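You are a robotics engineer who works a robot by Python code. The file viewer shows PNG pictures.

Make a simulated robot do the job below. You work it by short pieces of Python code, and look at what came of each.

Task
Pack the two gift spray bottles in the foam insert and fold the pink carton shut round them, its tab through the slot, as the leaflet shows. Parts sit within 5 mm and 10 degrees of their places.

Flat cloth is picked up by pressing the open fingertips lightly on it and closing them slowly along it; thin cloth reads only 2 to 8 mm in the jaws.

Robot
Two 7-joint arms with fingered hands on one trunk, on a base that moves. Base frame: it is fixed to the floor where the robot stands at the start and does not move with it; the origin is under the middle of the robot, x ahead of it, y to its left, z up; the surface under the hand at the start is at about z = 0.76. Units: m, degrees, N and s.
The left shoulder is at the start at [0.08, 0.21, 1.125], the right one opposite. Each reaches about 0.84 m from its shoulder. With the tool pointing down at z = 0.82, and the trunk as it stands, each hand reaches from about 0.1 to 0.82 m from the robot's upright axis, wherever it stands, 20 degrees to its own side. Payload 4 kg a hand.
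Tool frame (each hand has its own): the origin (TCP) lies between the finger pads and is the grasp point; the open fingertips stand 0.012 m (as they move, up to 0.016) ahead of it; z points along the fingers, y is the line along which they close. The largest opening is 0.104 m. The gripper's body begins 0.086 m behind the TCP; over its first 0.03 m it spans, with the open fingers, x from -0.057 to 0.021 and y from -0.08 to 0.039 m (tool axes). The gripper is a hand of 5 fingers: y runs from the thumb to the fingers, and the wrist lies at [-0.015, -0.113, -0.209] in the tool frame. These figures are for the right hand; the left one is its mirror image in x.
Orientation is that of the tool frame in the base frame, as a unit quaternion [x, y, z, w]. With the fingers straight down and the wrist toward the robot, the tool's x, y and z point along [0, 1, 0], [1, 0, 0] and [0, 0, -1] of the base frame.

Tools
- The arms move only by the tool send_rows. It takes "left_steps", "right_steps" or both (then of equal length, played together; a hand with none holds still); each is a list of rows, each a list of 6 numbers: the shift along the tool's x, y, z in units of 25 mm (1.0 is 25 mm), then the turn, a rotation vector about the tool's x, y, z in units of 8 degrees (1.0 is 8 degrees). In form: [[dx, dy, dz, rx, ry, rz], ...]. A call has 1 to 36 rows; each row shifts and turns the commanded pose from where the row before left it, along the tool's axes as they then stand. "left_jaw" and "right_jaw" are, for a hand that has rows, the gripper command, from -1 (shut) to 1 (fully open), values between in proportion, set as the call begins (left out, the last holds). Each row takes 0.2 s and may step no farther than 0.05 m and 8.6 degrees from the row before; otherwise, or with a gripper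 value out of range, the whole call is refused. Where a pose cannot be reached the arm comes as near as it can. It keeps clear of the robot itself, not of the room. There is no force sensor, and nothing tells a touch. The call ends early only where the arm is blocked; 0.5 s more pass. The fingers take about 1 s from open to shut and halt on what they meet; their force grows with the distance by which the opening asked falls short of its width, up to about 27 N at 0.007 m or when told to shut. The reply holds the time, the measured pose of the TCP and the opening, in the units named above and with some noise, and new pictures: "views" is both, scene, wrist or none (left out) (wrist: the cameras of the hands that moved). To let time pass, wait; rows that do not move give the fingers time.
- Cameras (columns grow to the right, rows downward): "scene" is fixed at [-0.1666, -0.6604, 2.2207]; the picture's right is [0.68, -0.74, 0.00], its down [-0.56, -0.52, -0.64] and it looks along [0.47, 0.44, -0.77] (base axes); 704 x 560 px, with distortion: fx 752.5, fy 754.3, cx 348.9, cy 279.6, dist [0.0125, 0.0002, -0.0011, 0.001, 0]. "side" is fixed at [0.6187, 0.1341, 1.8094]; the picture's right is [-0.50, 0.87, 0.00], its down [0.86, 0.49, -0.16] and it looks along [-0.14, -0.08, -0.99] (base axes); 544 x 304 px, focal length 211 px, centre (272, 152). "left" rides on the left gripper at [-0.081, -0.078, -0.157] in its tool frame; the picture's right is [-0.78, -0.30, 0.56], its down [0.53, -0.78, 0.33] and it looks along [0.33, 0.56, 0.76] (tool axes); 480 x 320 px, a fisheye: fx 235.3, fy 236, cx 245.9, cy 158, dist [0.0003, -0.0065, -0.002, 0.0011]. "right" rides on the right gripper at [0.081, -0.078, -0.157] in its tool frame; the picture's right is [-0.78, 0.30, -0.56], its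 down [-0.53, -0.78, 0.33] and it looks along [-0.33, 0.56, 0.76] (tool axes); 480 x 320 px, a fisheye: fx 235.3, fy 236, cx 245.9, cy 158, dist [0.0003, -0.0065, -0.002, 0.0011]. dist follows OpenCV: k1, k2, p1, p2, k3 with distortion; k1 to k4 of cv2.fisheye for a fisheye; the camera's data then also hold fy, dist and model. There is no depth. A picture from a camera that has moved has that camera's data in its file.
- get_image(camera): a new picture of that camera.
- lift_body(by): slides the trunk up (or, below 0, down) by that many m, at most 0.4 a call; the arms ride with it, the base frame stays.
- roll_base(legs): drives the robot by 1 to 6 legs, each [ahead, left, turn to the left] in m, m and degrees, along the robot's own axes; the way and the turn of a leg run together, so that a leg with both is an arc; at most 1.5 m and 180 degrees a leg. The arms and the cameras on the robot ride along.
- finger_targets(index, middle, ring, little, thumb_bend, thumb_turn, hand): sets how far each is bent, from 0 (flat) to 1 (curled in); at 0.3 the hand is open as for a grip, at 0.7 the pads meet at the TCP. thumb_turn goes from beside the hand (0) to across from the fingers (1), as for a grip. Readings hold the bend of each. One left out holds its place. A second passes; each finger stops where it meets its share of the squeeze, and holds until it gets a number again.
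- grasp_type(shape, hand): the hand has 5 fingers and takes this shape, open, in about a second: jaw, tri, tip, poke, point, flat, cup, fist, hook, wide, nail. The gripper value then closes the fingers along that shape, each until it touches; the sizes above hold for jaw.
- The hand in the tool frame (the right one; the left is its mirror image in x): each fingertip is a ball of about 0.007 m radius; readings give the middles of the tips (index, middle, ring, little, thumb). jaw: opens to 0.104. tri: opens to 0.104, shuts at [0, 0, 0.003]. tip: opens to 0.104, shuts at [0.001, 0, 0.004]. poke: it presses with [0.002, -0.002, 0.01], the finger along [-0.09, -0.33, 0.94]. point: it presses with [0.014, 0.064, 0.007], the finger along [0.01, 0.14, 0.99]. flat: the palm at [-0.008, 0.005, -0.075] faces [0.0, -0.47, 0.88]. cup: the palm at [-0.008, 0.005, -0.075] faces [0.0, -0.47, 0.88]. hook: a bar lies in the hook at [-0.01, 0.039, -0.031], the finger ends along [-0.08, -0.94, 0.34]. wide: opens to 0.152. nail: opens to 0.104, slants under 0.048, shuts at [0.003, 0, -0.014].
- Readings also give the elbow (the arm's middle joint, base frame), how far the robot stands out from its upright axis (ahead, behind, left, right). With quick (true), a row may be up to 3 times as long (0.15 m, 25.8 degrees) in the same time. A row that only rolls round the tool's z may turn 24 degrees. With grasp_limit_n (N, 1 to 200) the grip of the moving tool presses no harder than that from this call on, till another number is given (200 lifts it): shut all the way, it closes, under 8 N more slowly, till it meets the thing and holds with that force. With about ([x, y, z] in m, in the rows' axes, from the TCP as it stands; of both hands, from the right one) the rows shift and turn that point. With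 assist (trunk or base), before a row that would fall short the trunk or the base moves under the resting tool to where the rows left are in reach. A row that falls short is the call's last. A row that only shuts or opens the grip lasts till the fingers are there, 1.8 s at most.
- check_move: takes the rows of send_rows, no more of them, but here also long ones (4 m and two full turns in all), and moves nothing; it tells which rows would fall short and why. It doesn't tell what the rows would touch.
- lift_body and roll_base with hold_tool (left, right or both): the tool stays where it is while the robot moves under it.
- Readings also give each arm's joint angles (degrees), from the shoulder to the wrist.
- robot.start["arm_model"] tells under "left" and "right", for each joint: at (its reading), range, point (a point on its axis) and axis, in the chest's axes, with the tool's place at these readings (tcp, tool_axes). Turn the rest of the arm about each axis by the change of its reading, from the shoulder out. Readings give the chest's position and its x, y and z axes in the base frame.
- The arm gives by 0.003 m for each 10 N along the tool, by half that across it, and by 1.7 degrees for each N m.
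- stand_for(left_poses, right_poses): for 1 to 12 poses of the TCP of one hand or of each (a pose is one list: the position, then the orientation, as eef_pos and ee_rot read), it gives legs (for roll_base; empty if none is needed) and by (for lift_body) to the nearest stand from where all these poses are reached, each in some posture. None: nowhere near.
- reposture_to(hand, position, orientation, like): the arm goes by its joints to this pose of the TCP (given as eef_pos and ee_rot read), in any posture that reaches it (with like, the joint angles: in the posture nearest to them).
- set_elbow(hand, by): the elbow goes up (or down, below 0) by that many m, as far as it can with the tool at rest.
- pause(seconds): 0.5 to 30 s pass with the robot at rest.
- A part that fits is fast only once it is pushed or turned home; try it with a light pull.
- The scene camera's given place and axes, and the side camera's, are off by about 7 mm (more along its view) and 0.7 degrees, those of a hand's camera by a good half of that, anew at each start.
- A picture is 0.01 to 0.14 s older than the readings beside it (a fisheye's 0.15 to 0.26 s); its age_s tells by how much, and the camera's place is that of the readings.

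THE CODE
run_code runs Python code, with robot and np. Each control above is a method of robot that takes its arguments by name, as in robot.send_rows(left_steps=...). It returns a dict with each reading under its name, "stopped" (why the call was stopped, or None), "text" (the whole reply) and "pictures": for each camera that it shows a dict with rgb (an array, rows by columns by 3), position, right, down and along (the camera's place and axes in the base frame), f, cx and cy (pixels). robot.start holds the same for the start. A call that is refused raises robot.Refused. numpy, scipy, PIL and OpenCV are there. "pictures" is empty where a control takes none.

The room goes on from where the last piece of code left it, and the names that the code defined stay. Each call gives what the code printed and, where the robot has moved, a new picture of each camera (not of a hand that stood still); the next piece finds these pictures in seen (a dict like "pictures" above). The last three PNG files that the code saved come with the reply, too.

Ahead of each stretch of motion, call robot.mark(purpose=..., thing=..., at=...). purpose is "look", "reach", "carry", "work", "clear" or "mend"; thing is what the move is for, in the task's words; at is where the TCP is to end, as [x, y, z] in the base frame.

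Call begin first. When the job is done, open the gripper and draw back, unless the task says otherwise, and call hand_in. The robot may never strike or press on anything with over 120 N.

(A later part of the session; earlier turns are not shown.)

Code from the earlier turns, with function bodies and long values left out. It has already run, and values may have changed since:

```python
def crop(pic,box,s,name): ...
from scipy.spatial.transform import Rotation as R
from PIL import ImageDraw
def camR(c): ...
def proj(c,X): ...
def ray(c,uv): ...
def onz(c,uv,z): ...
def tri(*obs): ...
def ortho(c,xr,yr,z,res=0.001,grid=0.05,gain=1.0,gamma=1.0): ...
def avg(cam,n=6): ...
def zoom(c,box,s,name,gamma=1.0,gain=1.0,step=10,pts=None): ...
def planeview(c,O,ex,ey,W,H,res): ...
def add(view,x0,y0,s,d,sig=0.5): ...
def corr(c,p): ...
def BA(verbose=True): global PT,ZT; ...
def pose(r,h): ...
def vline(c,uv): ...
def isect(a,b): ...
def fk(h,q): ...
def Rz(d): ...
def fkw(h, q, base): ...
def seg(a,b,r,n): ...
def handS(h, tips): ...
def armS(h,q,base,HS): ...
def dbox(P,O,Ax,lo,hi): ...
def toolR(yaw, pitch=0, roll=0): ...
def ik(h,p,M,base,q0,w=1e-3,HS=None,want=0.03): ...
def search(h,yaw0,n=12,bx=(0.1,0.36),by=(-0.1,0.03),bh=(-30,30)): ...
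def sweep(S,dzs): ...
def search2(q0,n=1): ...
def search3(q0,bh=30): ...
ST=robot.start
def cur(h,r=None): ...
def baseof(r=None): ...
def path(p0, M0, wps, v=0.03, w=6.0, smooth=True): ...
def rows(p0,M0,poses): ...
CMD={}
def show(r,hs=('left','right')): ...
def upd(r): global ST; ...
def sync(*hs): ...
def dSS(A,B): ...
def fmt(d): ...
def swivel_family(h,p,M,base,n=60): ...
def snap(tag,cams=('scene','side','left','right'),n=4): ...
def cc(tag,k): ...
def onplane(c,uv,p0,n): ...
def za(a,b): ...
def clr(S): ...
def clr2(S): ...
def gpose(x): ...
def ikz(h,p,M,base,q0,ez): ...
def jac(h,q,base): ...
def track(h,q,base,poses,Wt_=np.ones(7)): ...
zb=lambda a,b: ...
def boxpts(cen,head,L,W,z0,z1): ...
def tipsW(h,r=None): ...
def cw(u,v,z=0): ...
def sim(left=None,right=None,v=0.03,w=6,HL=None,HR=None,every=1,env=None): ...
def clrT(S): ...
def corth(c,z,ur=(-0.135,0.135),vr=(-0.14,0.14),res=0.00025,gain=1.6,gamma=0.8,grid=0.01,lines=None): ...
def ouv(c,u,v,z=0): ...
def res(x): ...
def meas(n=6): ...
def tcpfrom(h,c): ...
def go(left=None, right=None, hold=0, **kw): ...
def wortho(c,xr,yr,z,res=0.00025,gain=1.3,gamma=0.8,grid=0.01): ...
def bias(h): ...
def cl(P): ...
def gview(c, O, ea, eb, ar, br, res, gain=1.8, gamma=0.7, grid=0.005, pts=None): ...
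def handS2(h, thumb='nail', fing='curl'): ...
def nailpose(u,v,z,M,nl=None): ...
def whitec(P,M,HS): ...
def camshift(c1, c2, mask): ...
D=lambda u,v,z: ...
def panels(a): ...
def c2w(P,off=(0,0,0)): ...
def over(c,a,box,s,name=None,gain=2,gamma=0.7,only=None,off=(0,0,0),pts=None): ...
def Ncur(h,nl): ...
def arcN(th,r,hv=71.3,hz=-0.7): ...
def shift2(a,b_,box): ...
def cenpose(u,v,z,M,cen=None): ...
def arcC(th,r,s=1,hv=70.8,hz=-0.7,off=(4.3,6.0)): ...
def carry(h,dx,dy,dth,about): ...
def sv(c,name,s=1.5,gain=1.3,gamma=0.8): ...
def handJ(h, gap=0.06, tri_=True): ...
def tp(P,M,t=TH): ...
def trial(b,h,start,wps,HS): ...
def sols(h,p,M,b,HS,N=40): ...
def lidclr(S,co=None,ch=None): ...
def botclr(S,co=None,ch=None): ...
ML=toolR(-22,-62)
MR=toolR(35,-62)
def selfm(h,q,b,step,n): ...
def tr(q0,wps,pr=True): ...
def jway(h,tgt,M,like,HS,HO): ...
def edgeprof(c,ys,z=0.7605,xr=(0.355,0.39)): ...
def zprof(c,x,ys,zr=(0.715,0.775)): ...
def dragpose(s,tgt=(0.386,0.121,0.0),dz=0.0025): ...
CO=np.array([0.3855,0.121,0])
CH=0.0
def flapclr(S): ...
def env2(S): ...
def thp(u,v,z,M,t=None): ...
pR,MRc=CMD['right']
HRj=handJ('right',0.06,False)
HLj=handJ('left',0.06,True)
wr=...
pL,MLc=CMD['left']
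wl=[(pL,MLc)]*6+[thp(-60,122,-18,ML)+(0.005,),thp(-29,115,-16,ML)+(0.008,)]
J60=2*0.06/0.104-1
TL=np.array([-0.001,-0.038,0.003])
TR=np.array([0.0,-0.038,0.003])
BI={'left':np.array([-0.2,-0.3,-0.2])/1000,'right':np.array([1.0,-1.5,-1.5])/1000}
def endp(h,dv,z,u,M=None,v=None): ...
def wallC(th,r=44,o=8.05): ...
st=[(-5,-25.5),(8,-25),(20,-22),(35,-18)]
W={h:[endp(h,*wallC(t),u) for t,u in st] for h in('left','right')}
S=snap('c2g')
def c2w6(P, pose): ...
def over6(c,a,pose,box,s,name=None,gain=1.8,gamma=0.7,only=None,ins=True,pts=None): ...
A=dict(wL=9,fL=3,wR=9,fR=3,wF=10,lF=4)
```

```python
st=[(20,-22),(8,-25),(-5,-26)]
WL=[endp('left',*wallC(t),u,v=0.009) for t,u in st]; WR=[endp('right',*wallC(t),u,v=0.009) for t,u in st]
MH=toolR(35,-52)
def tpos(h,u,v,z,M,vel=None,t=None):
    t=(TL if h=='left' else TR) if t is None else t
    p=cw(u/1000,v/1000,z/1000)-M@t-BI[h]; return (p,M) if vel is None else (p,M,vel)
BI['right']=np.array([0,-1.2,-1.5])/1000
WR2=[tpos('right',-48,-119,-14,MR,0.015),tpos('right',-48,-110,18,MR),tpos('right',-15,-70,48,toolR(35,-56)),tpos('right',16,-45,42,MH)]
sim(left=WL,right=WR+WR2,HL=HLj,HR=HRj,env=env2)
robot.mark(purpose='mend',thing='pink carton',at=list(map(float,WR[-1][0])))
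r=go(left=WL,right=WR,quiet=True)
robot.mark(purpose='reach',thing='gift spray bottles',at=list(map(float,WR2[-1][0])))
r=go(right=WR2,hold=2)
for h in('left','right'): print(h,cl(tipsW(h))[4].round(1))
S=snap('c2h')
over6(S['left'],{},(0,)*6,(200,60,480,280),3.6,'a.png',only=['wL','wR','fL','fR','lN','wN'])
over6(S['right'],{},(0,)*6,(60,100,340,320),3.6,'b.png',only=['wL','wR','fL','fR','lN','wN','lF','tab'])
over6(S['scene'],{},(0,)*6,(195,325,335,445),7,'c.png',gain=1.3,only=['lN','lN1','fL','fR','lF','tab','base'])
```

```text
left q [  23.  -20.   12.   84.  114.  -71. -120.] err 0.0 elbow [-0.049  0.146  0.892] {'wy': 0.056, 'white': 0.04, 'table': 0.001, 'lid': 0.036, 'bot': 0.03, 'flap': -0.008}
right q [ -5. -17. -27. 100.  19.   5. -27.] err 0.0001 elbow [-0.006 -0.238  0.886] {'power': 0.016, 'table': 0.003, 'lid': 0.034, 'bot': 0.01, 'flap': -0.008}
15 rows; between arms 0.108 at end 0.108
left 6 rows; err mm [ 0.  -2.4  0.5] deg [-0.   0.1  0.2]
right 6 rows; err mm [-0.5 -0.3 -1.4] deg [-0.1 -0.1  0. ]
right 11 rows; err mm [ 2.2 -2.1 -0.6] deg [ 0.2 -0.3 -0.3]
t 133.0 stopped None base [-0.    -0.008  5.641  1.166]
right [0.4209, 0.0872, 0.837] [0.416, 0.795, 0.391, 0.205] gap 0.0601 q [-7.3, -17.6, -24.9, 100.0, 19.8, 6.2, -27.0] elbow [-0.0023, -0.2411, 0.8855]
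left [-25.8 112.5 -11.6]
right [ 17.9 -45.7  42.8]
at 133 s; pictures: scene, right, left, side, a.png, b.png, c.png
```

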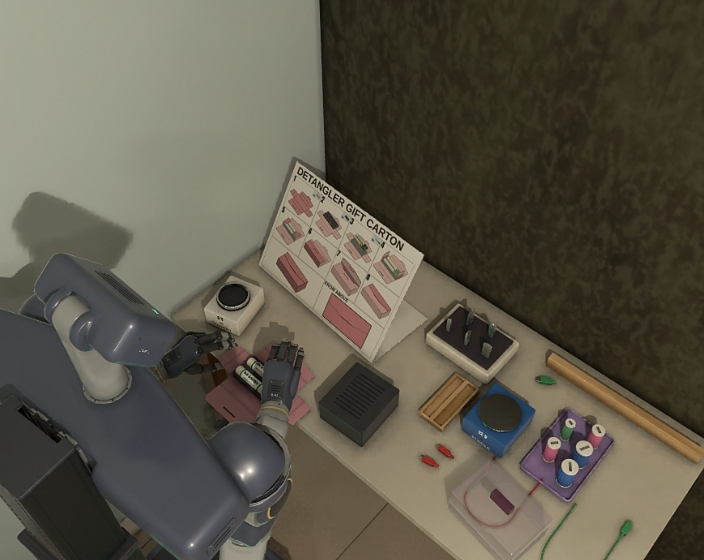

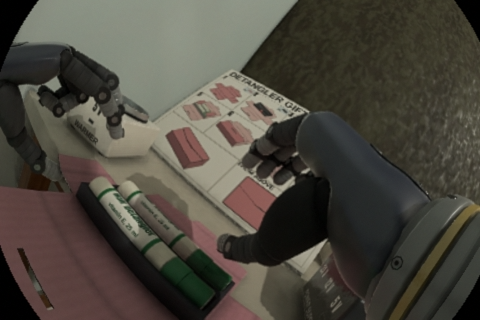

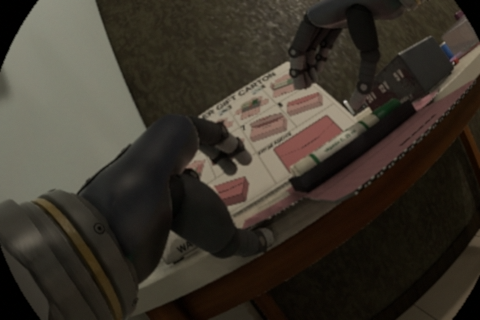

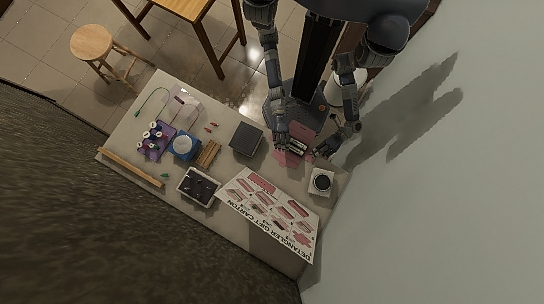

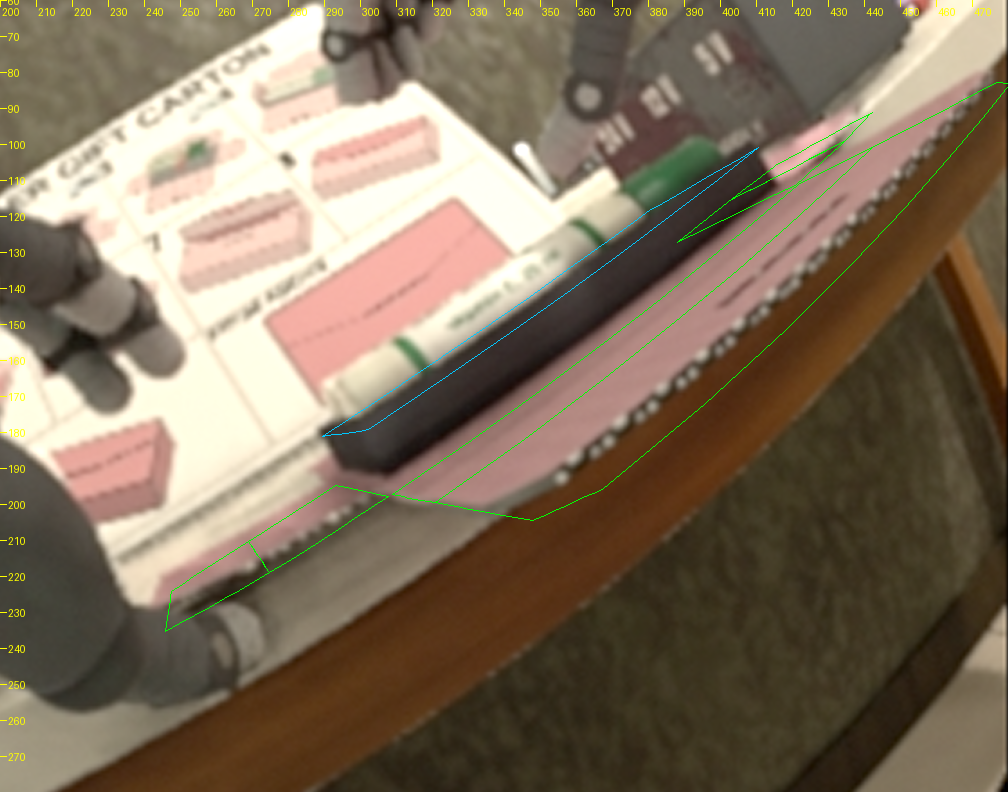

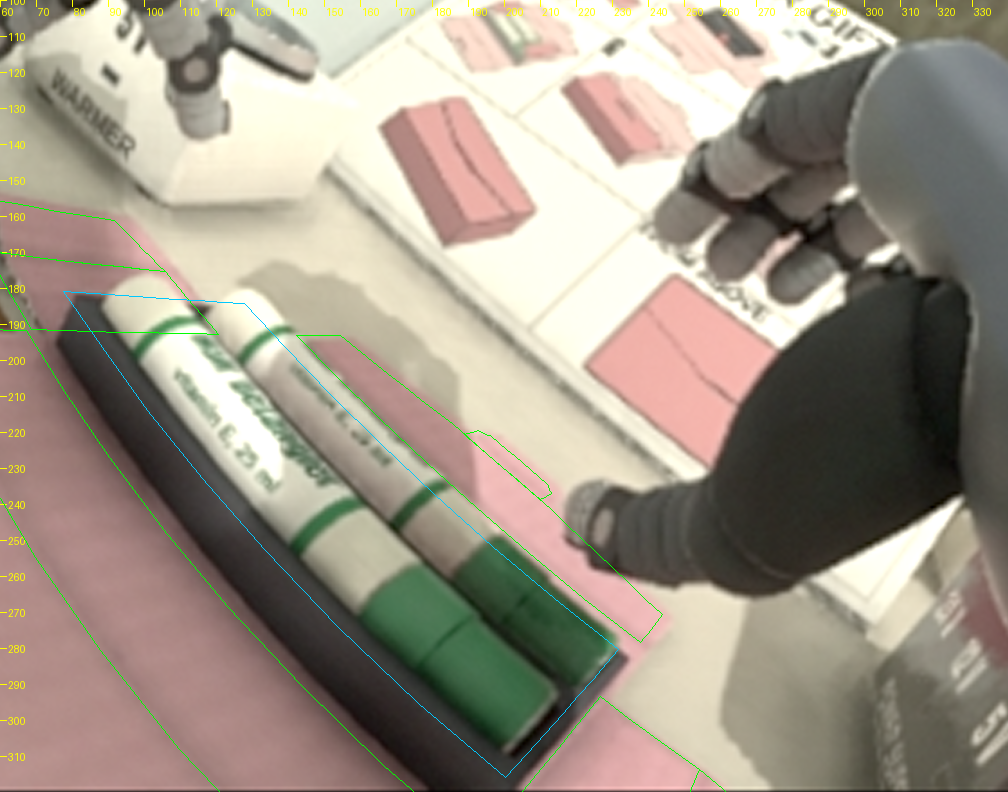

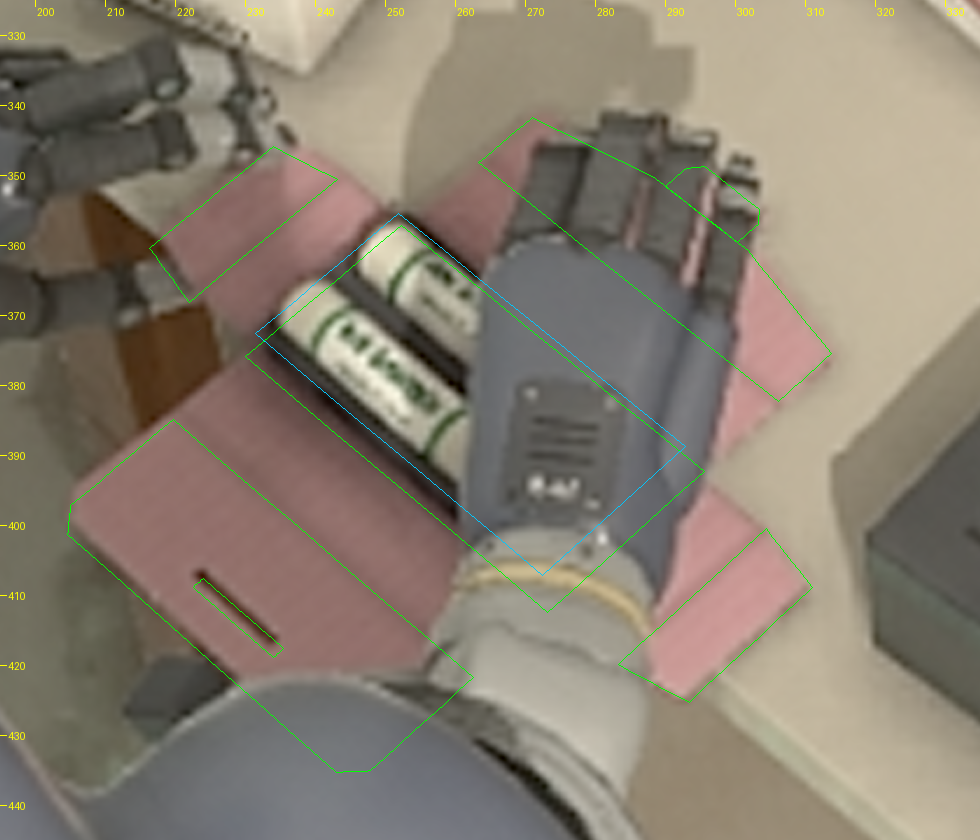

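```python
CO=np.array([0.3868,0.121,0])
pR,MRc=CMD['right']
robot.mark(purpose='work',thing='left end wall of the pink carton',at=list(map(float,endp('left',*wallC(60,47),-14)[0])))
r=go(right=[(pR+[0,0,-0.009],MRc),(pR+[0,0,-0.0145],MRc,0.003)],hold=1,quiet=True)
print(ST['right_fingertips'][4],cl(tipsW('right'))[4].round(1))
BI['left']=np.array([0.2,-1.3,0])/1000
st=[(8,44,-26),(20,44,-23),(35,45,-19),(60,47,-14)]
WL=[endp('left',*wallC(t,rr),u) for t,rr,u in st]
r=go(left=WL,v=0.009,hold=2)
for h in('left','right'): print(h,ST[h+'_fingertips'][4],cl(tipsW(h))[4].round(1))
S=snap('c2i')
A=dict(wL=56,fL=10)
over6(S['left'],A,(0,)*6,(200,60,480,280),3.6,'a.png',only=['wL','wR','fL','fR','lN','wN'])
over6(S['right'],A,(0,)*6,(20,100,300,320),3.6,'b.png',only=['wL','wR','fL','fR','lN','wN','lF','tab'])
```

```text
right 4 rows; err mm [ 0.5 -1.4  0.9] deg [ 0.4 -0.6 -0.2]
[0.001, -0.0348, 0.0026] [ 16.2 -43.2  32.5]
left 11 rows; err mm [-0.3 -0.9  1.2] deg [-0.   0.1  0.2]
t 137.1 stopped None base [-1.000e-03 -8.000e-03  5.641e+00  1.166e+00]
left [0.3868, 0.2183, 0.8344] [0.71, 0.481, 0.288, 0.426] gap 0.0598 q [23.2, -23.2, 8.9, 96.3, 112.5, -64.6, -113.3] elbow [-0.0617, 0.1423, 0.9002]
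left [-0.0002, -0.0377, 0.0027] [-14.4 102.8  37.6]
right [-0.0001, -0.0373, 0.0017] [ 14.5 -46.   33.4]
at 137 s; pictures: scene, right, left, side, a.png, b.png
```

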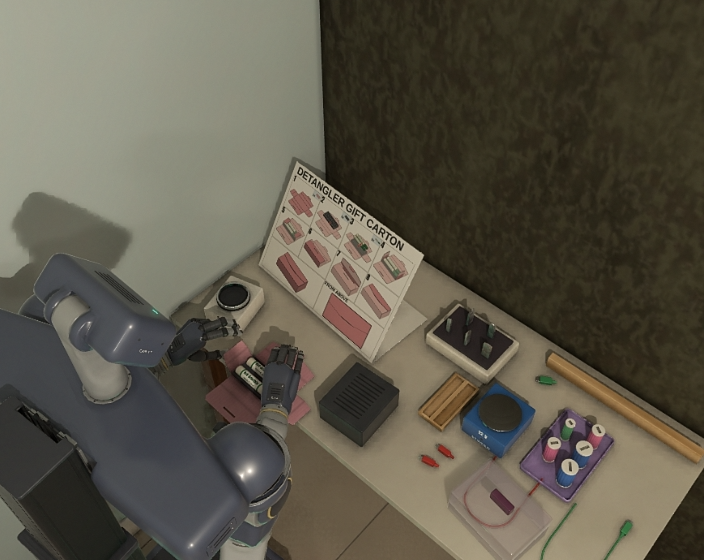

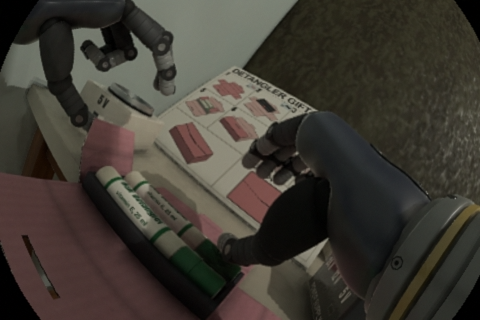

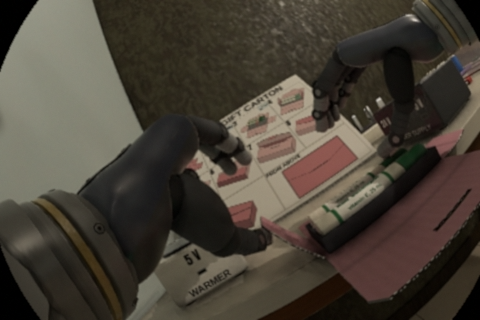

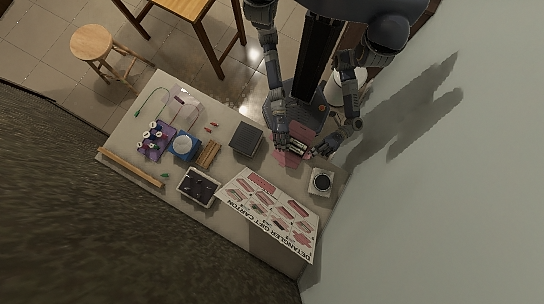

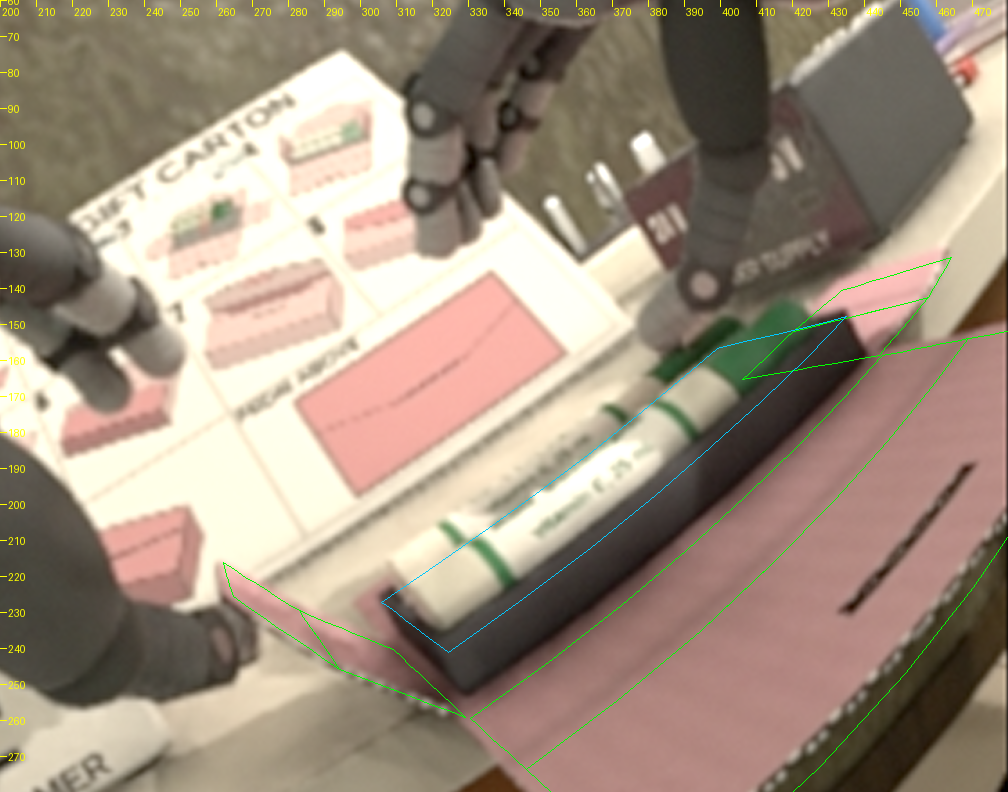

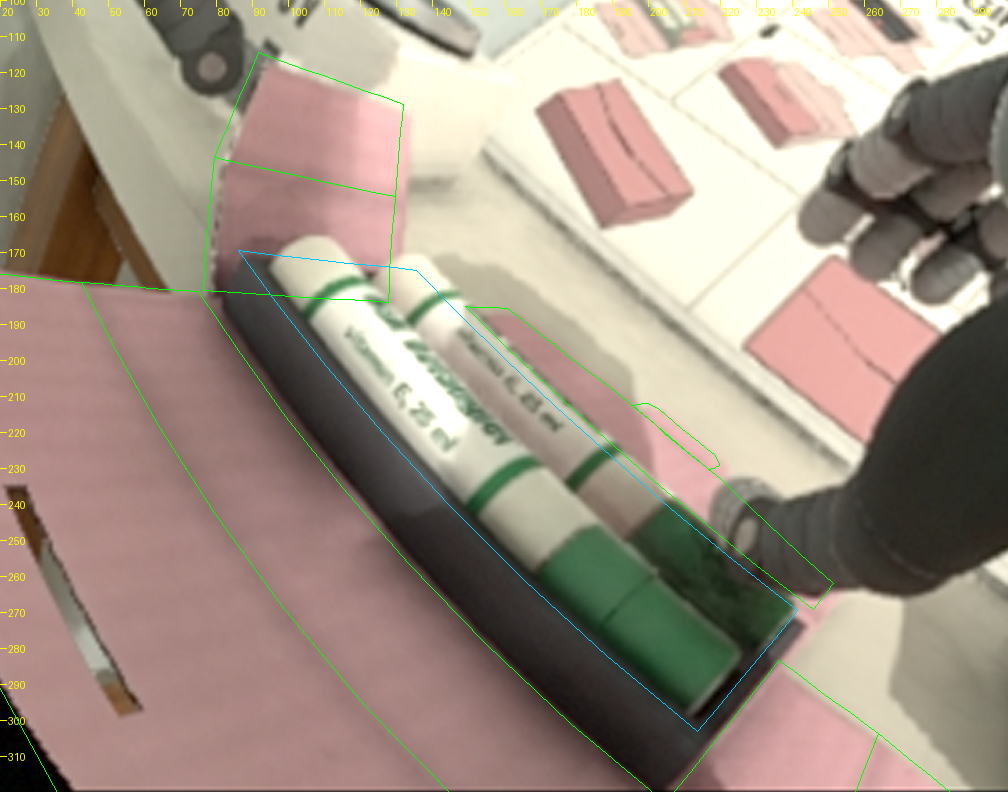

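```python
def flapC(thw,phi,l=19,o=8.05):
    H=np.array([30*np.cos(np.radians(thw)),-0.7+30*np.sin(np.radians(thw))]); c,s=np.cos(np.radians(phi)),np.sin(np.radians(phi))
    return H[0]+l*c+o*s,H[1]+l*s-o*c
BI['left']=np.array([-0.2,-1.0,0.6])/1000
WL=[endp('left',*wallC(t,rr),u) for t,rr,u in[(78,48,-10),(92,49,-7),(105,49,-4)]]+[endp('left',*flapC(103,f),u) for f,u in[(122,-2),(142,0),(162,1)]]
print([np.round(flapC(103,f),1) for f in(122,142,162,176,185)])
pR,MRc=CMD['right']
sim(left=WL+[endp('left',*flapC(103,185),1)],HL=HLj,HR=HRj,env=env2)
robot.mark(purpose='work',thing='left end flap of the pink carton',at=list(map(float,WL[-1][0])))
r=go(left=WL,right=[(pR+[0,0,-0.001],MRc)],v=0.007,hold=2)
for h in('left','right'): print(h,ST[h+'_fingertips'][4],cl(tipsW(h))[4].round(1))
S=snap('c2j')
A=dict(wL=103,fL=59)
over6(S['left'],A,(0,)*6,(180,120,420,300),4.2,'a.png',only=['wL','wR','fL','fR','lN','wN'])
over6(S['right'],A,(0,)*6,(20,100,300,320),3.6,'b.png',only=['wL','wR','fL','fR','lN','wN','lF','tab'])
```

```text
[array([-10. ,  48.9]), array([-16.8,  46.6]), array([-22.3,  42.1]), array([-25.1,  37.9]), array([-26.4,  34.9])]
left q [  23.  -26.   -3.   97.  115.  -54. -120.] err 0.0 elbow [-0.075  0.139  0.905] {'white': 0.066, 'table': 0.027, 'lid': 0.027, 'bot': 0.001, 'flap': 0.027}
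right q [ -9. -17. -24.  97.  20.   8. -26.] err 0.0 elbow [-0.001 -0.242  0.884] {'power': 0.047, 'table': 0.022, 'lid': 0.022, 'bot': -0.004, 'flap': 0.022}
7 rows; between arms 0.025 at end 0.025
left 14 rows; err mm [-0.7 -2.5  0.8] deg [ 0.1 -0.   0.2]
right 14 rows; err mm [-0.  -2.2  0.2] deg [ 0.  -0.1 -0.2]
t 140.4 stopped None base [-1.000e-03 -8.000e-03  5.641e+00  1.166e+00]
left [0.4018, 0.1636, 0.8395] [0.71, 0.48, 0.289, 0.426] gap 0.0589 q [21.7, -26.4, -1.5, 99.4, 114.5, -53.8, -119.0] elbow [-0.0777, 0.1391, 0.9087]
right [0.4187, 0.0871, 0.8223] [0.416, 0.796, 0.389, 0.204] gap 0.0574 q [-8.7, -17.4, -24.1, 97.5, 19.5, 8.5, -26.3] elbow [-0.0024, -0.2469, 0.8856]
left [-0.0007, -0.0373, 0.0029] [ 0.9 47.6 42.9]
right [0.0004, -0.035, 0.002] [ 15.3 -45.   31.2]
at 140 s; pictures: scene, right, left, side, a.png, b.png
```

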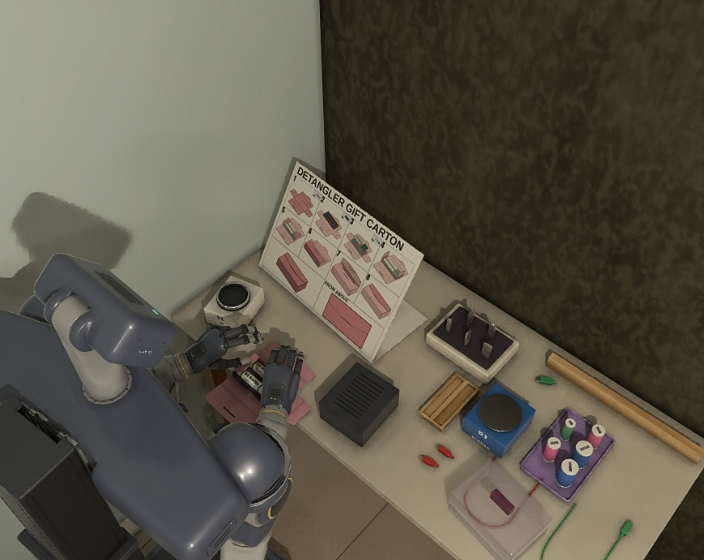

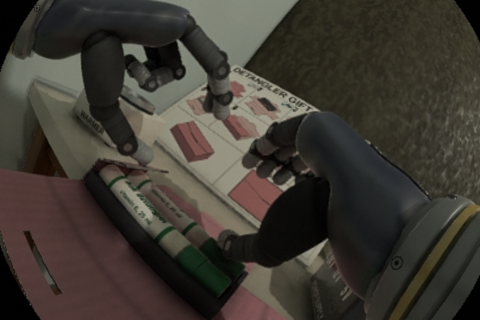

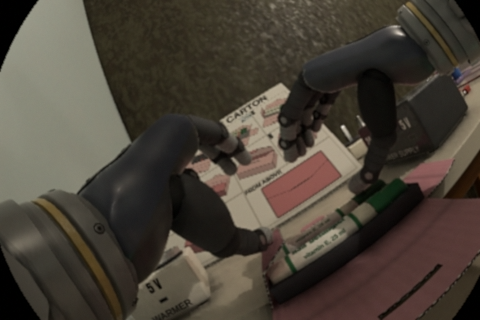

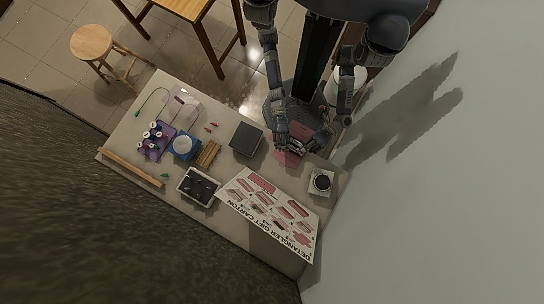

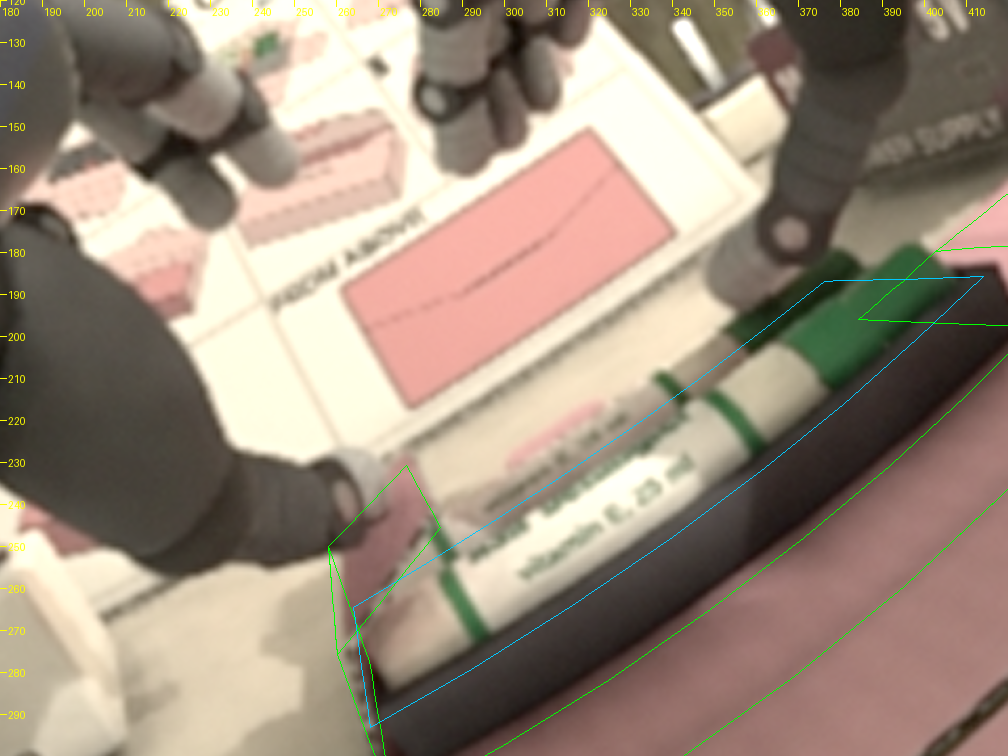

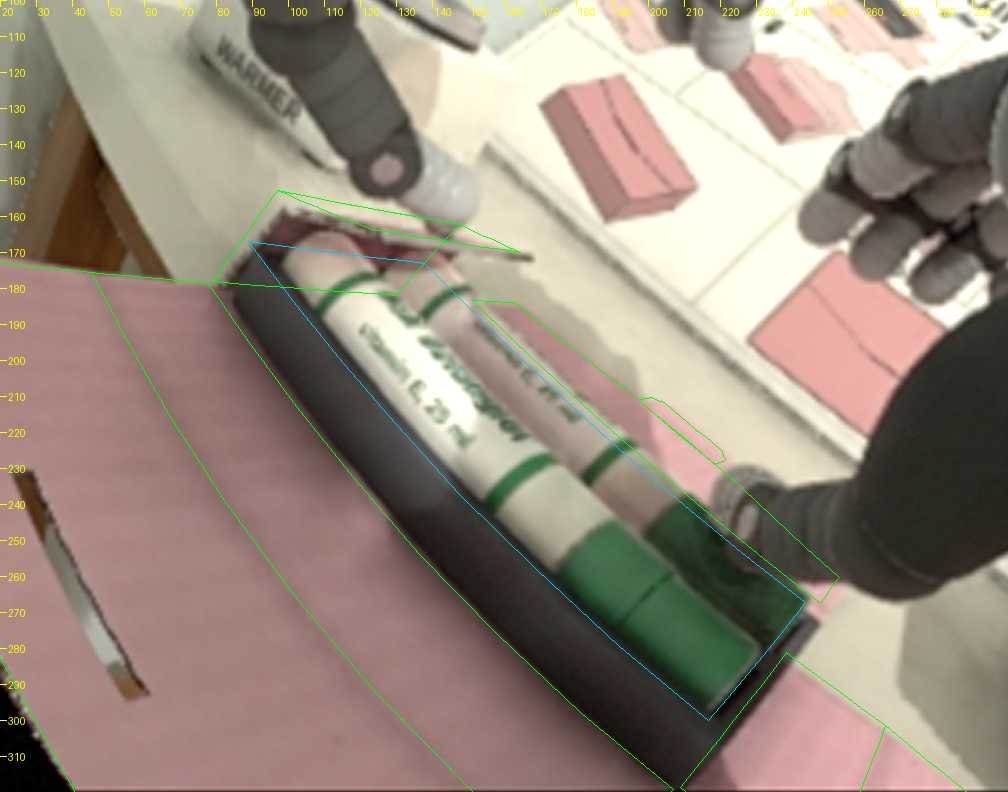

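```python
BI['left']=np.array([-0.5,-2.0,0.8])/1000
c1=flapC(107,172); c2=flapC(103,184); print(c1,c2)
WL=[endp('left',*c1,2),endp('left',c2[0]+1.5,c2[1]-1,3),endp('left',c2[0]+2,c2[1]-3.6,3)]
r=go(left=WL,v=0.005,hold=1,quiet=True)
print(ST['left_fingertips'][4],cl(tipsW('left'))[4].round(1))
BI['right']=np.array([0,-1.2,-1.3])/1000
pR,MRc=CMD['right']
WR=[(pR+[0,0,0.014],MRc,0.012),tpos('right',-18,-72,46,toolR(35,-56)),tpos('right',-49,-110,18,MR),tpos('right',-49,-118,-15,MR),tpos('right',-26.5,-116,-13.5,MR,0.012)]
sim(right=WR,HL=HLj,HR=HRj,env=env2)
robot.mark(purpose='reach',thing='right end wall of the pink carton',at=list(map(float,WR[-1][0])))
r=go(right=WR,hold=2)
for h in('left','right'): print(h,ST[h+'_fingertips'][4],cl(tipsW(h))[4].round(1))
S=snap('c2k')
A=dict(wL=102,fL=82)
over6(S['left'],A,(0,)*6,(220,120,480,320),4,'a.png',only=['wL','wR','fL','fR','lN','wN'])
over6(S['right'],A,(0,)*6,(60,80,300,280),4,'b.png',only=['wL','wR','fL','fR','lN','wN'])
over6(S['scene'],A,(0,)*6,(195,325,335,445),7,'c.png',gain=1.3,only=['lN','lN1','fL','fR','lF','tab','base'])
```

```text
(np.float64(-26.465900985043408), np.float64(38.60508955050195)) (np.float64(-26.26378819889282), np.float64(35.23611954701026))
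left 4 rows; err mm [-1.2 -1.7  2.7] deg [-0.1  0.1  0. ]
[-0.0021, -0.036, 0.0032] [ 2.9 45.8 35.2]
left q [  22.  -25.   -2.   96.  115.  -54. -120.] err 0.0 elbow [-0.073  0.143  0.902] {'white': 0.065, 'table': 0.024, 'lid': 0.024, 'bot': -0.002, 'flap': 0.024}
right q [-37. -27.   1.  89.  10.  38.  -9.] err 0.0001 elbow [-0.02  -0.314  0.909] {'power': 0.015, 'table': 0.003, 'lid': 0.029, 'bot': 0.003, 'flap': -0.001}
10 rows; between arms 0.026 at end 0.113
right 12 rows; err mm [-0.6 -1.2 -1.3] deg [ 0.1 -0.2 -0.2]
t 145.1 stopped None base [-1.000e-03 -9.000e-03  5.641e+00  1.166e+00]
right [0.3721, 0.0137, 0.7837] [0.397, 0.759, 0.458, 0.24] gap 0.0628 q [-36.4, -27.8, 0.4, 88.7, 11.0, 38.7, -9.5] elbow [-0.0182, -0.314, 0.9111]
left [-0.0006, -0.0385, 0.0035] [ 3.9 45.8 35.1]
right [0.0002, -0.0393, 0.004] [ -26.9 -115.6  -15.2]
at 145 s; pictures: scene, right, left, side, a.png, b.png, c.png
```

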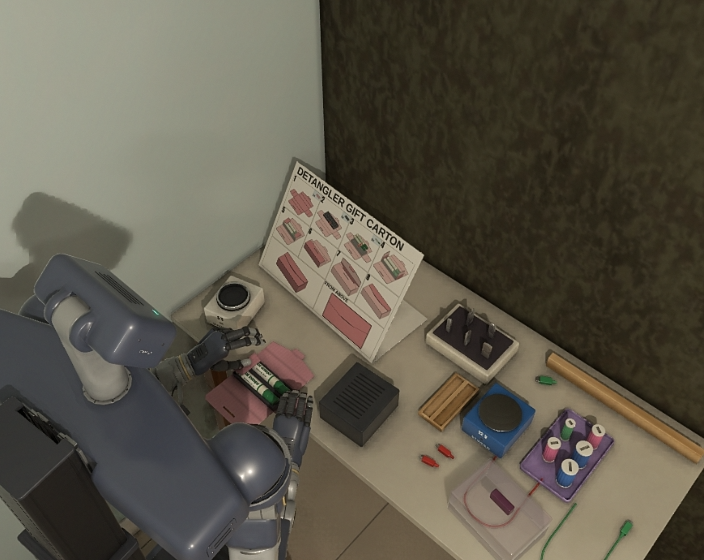

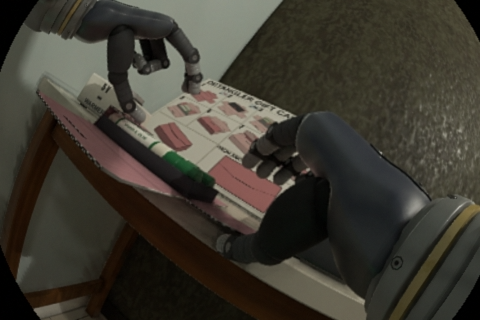

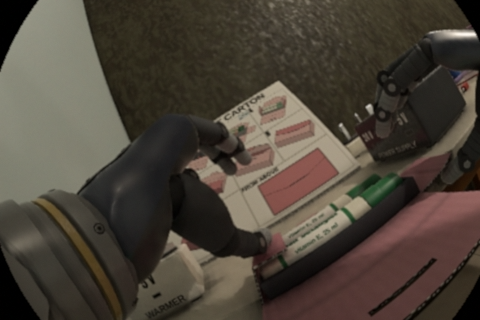

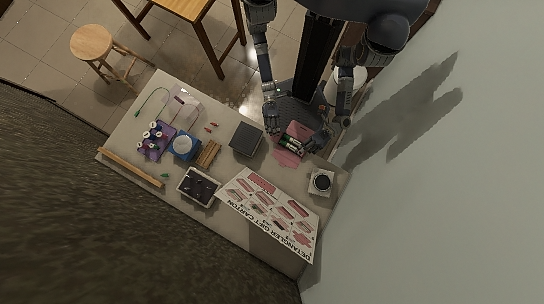

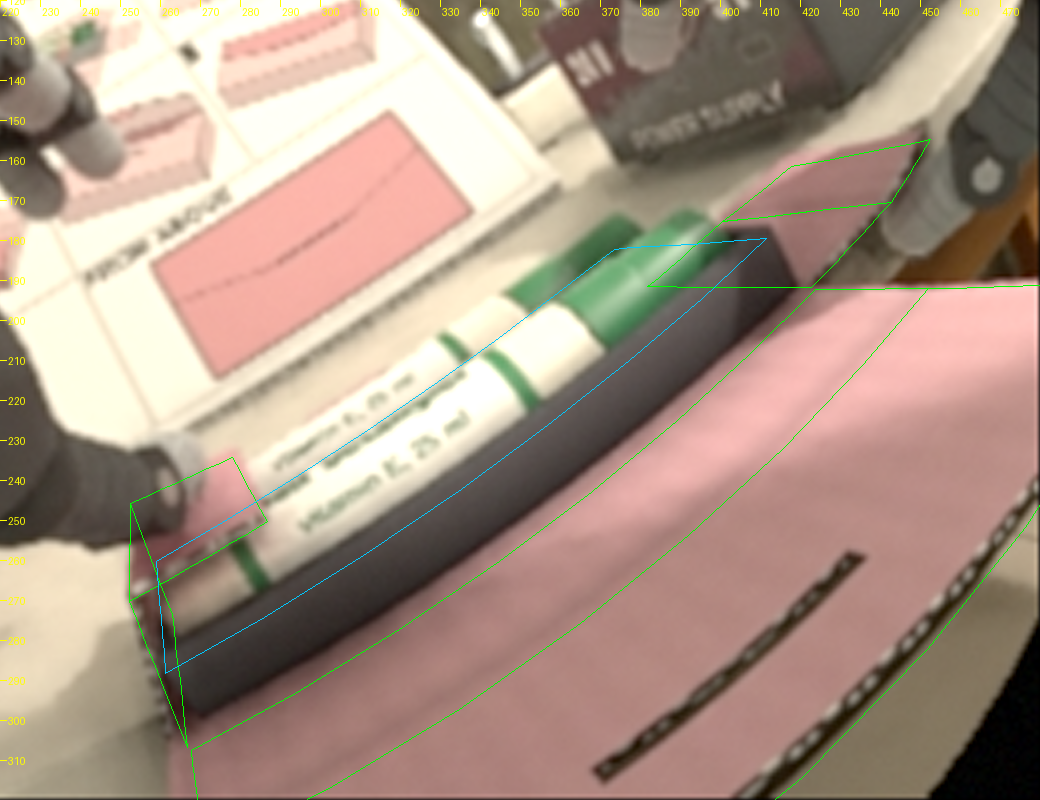

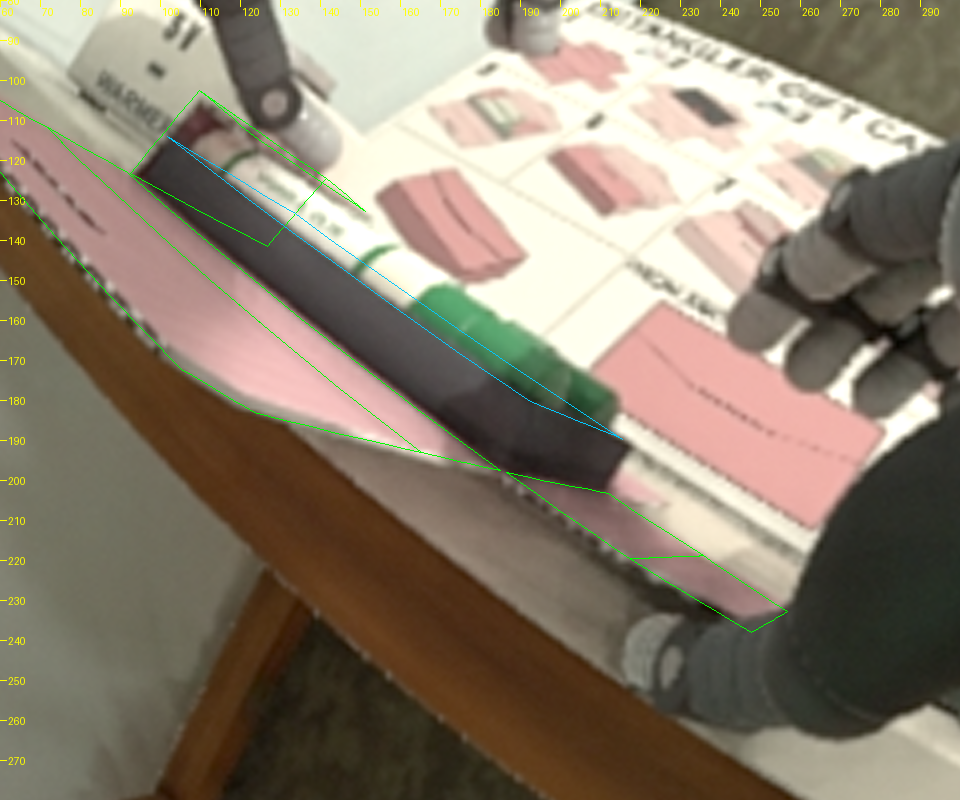

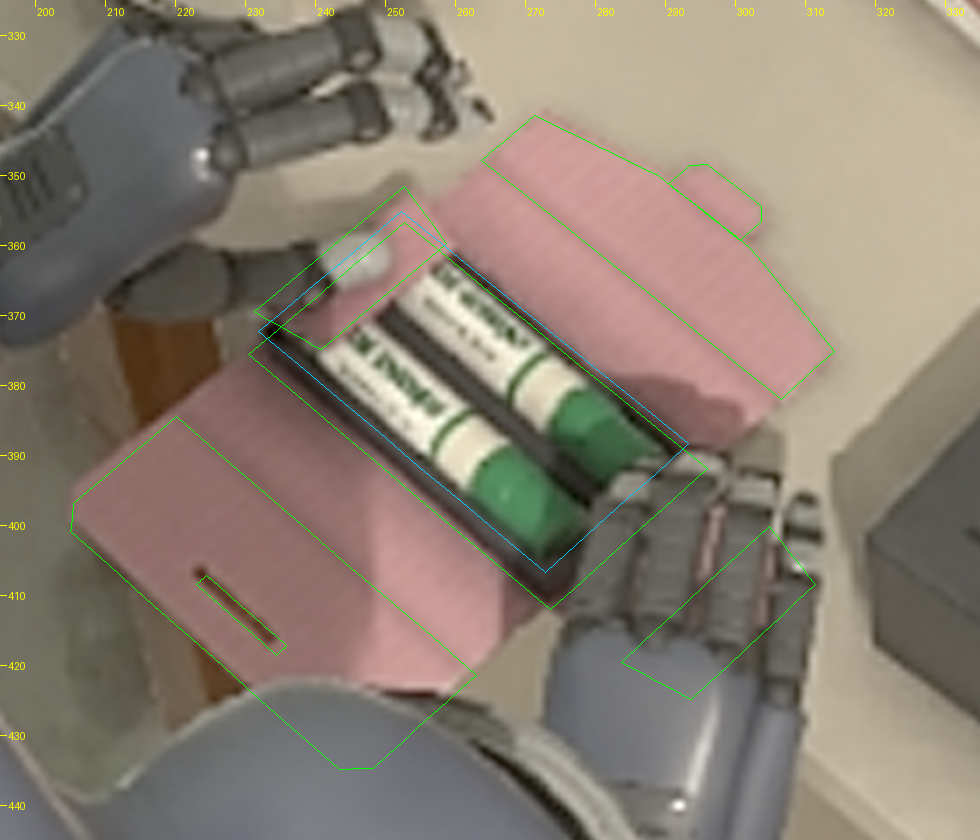

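```python
BI['right']=np.array([-0.3,-1.3,-1.0])/1000
WR=[endp('right',*wallC(t,rr),u,v=vv) for t,rr,u,vv in[(8,44,-26,0.009),(20,44,-23,0.01),(35,45,-19,0.012),(60,47,-14,0.012),(82,48,-9,0.01),(103,49,-4,0.009)]]+[endp('right',*flapC(103,f),u,v=0.007) for f,u in[(122,-2),(142,0),(162,1)]]
pL,MLc=CMD['left']
sim(right=WR,HL=HLj,HR=HRj,env=env2)
robot.mark(purpose='work',thing='right end wall and flap of the pink carton',at=list(map(float,WR[-1][0])))
r=go(right=WR,left=[(pL+[0,0,-0.0007],MLc)],hold=2)
for h in('left','right'): print(h,ST[h+'_fingertips'][4],cl(tipsW(h))[4].round(1))
S=snap('c2l')
A=dict(wL=102,fL=82,wR=103,fR=55)
over6(S['left'],A,(0,)*6,(220,120,480,320),4,'a.png',only=['wL','wR','fL','fR','lN','wN'])
over6(S['right'],A,(0,)*6,(60,140,300,320),4.2,'b.png',only=['wL','wR','fL','fR','lN','wN'])
```

```text
left q [  22.  -25.   -2.   96.  115.  -55. -120.] err 0.0 elbow [-0.072  0.141  0.902] {'white': 0.065, 'table': 0.024, 'lid': 0.024, 'bot': -0.002, 'flap': 0.024}
right q [-25. -19. -13.  95.  18.  24. -22.] err 0.0 elbow [ 0.001 -0.273  0.889] {'power': 0.014, 'table': 0.002, 'lid': 0.035, 'bot': 0.01, 'flap': -0.008}
18 rows; between arms 0.036 at end 0.036
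left 20 rows; err mm [-0.7 -2.   3.2] deg [0.1 0.  0.1]
right 20 rows; err mm [-0.8 -0.8 -0.7] deg [ 0.1  0.  -0.1]
t 149.6 stopped None base [-1.000e-03 -8.000e-03  5.641e+00  1.167e+00]
left [0.4041, 0.1632, 0.8306] [0.711, 0.48, 0.289, 0.426] gap 0.0579 q [22.2, -25.6, -2.1, 97.0, 115.4, -54.5, -120.8] elbow [-0.0737, 0.1427, 0.9066]
right [0.3997, 0.0805, 0.8396] [0.397, 0.76, 0.457, 0.238] gap 0.0594 q [-24.3, -19.4, -13.7, 95.0, 17.7, 24.7, -21.9] elbow [-0.0001, -0.2737, 0.89]
left [-0.001, -0.036, 0.0028] [ 3.5 46.7 35.2]
right [0.0002, -0.0375, 0.0034] [  0.8 -48.7  42.6]
at 150 s; pictures: scene, right, left, side, a.png, b.png
```

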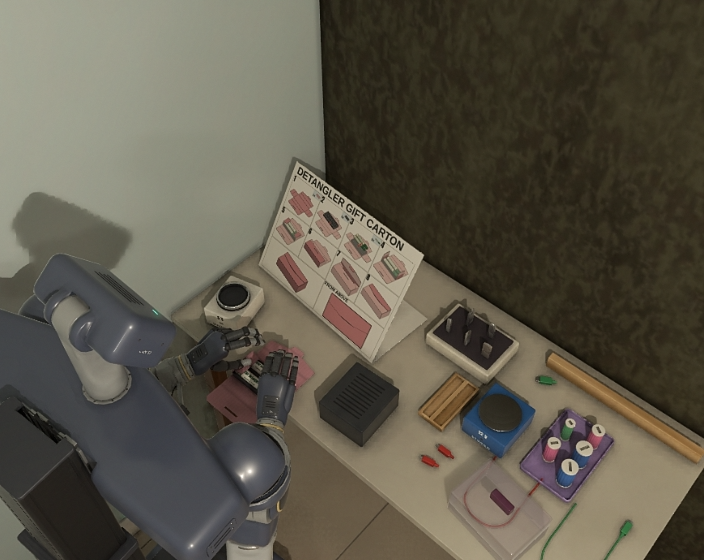

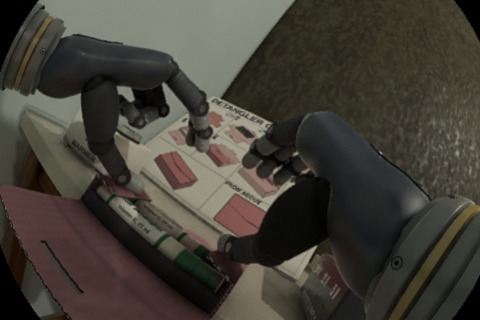

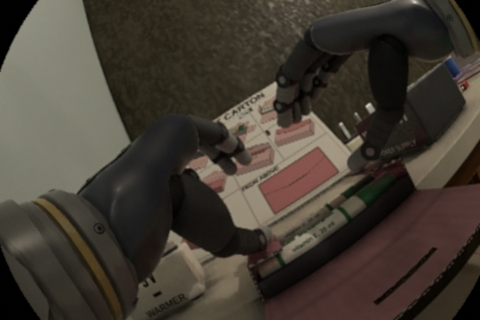

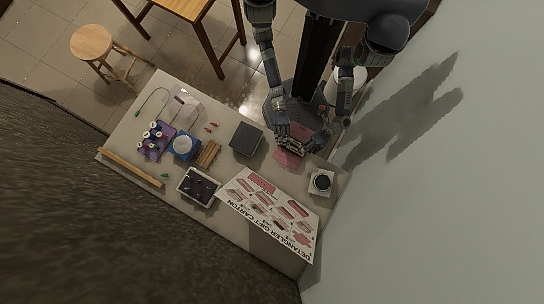

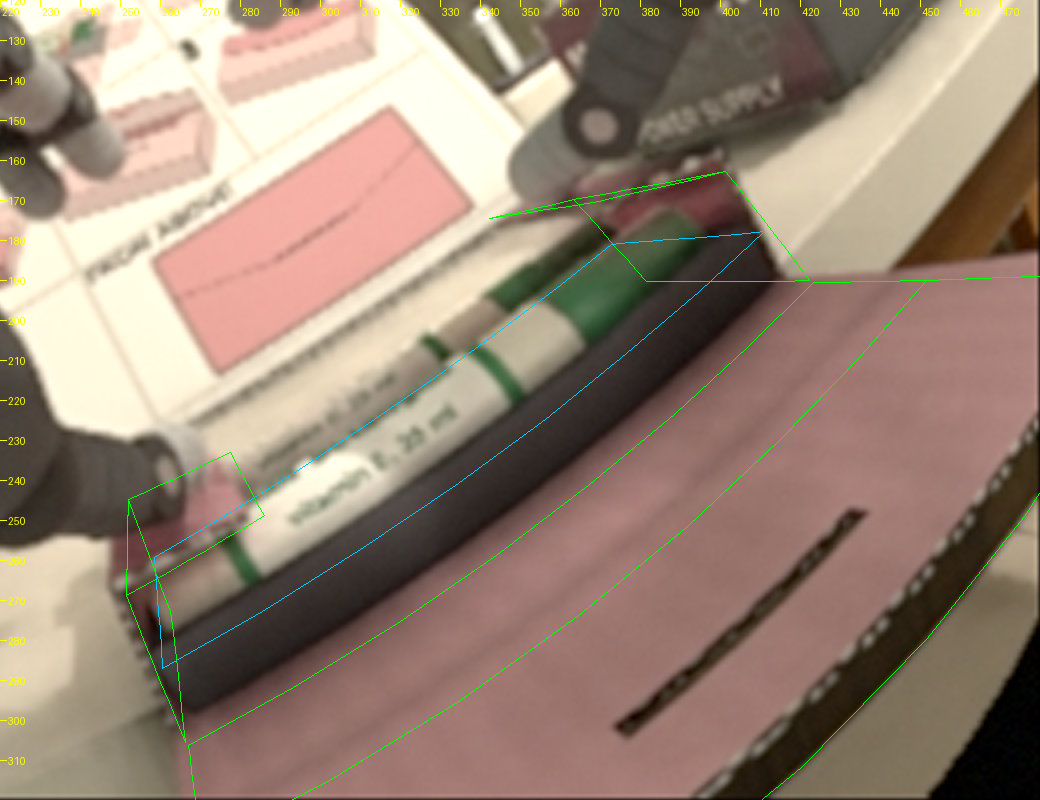

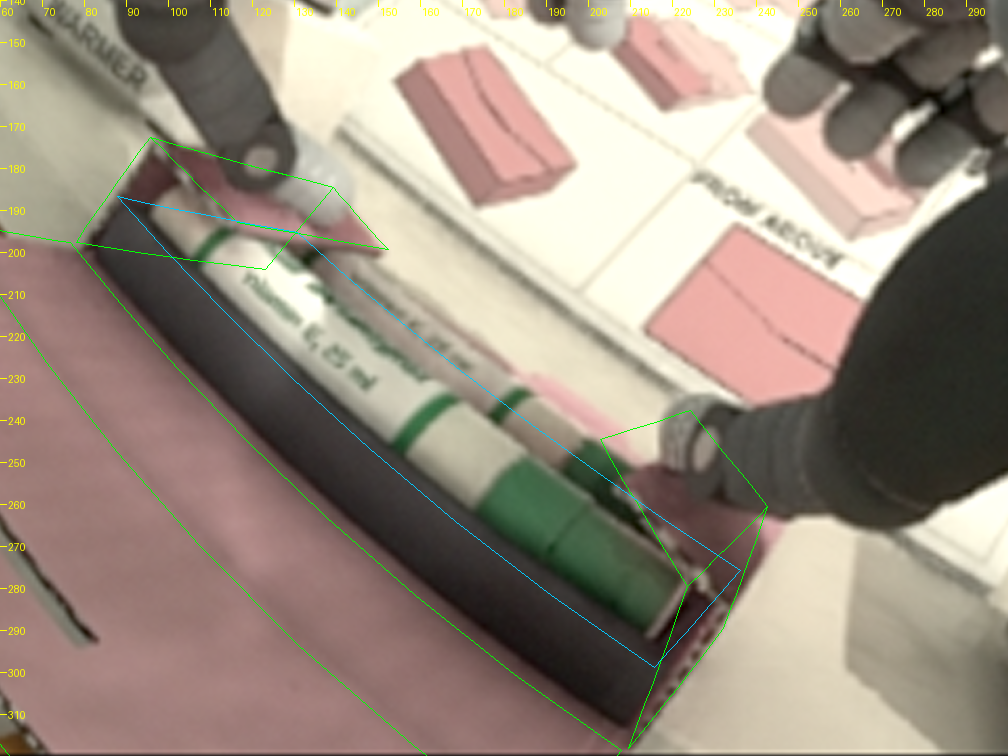

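```python
A=dict(wL=104,fL=80,wR=100,fR=66)
ps=(1,2,0,0,0,0)
over6(S['left'],A,ps,(330,130,450,220),9,'a.png',only=['wL','wR','fL','fR','lN','wN'],gain=2.2)
over6(S['right'],A,ps,(170,220,270,320),9,'b.png',only=['wL','wR','fL','fR','lN','wN'],gain=2.4)
over6(S['scene'],A,ps,(195,325,335,445),7,'c.png',gain=1.3,only=['lN','lN1','fL','fR','lF','tab','base'])
```

```text
at 150 s; pictures: a.png, b.png, c.png
```

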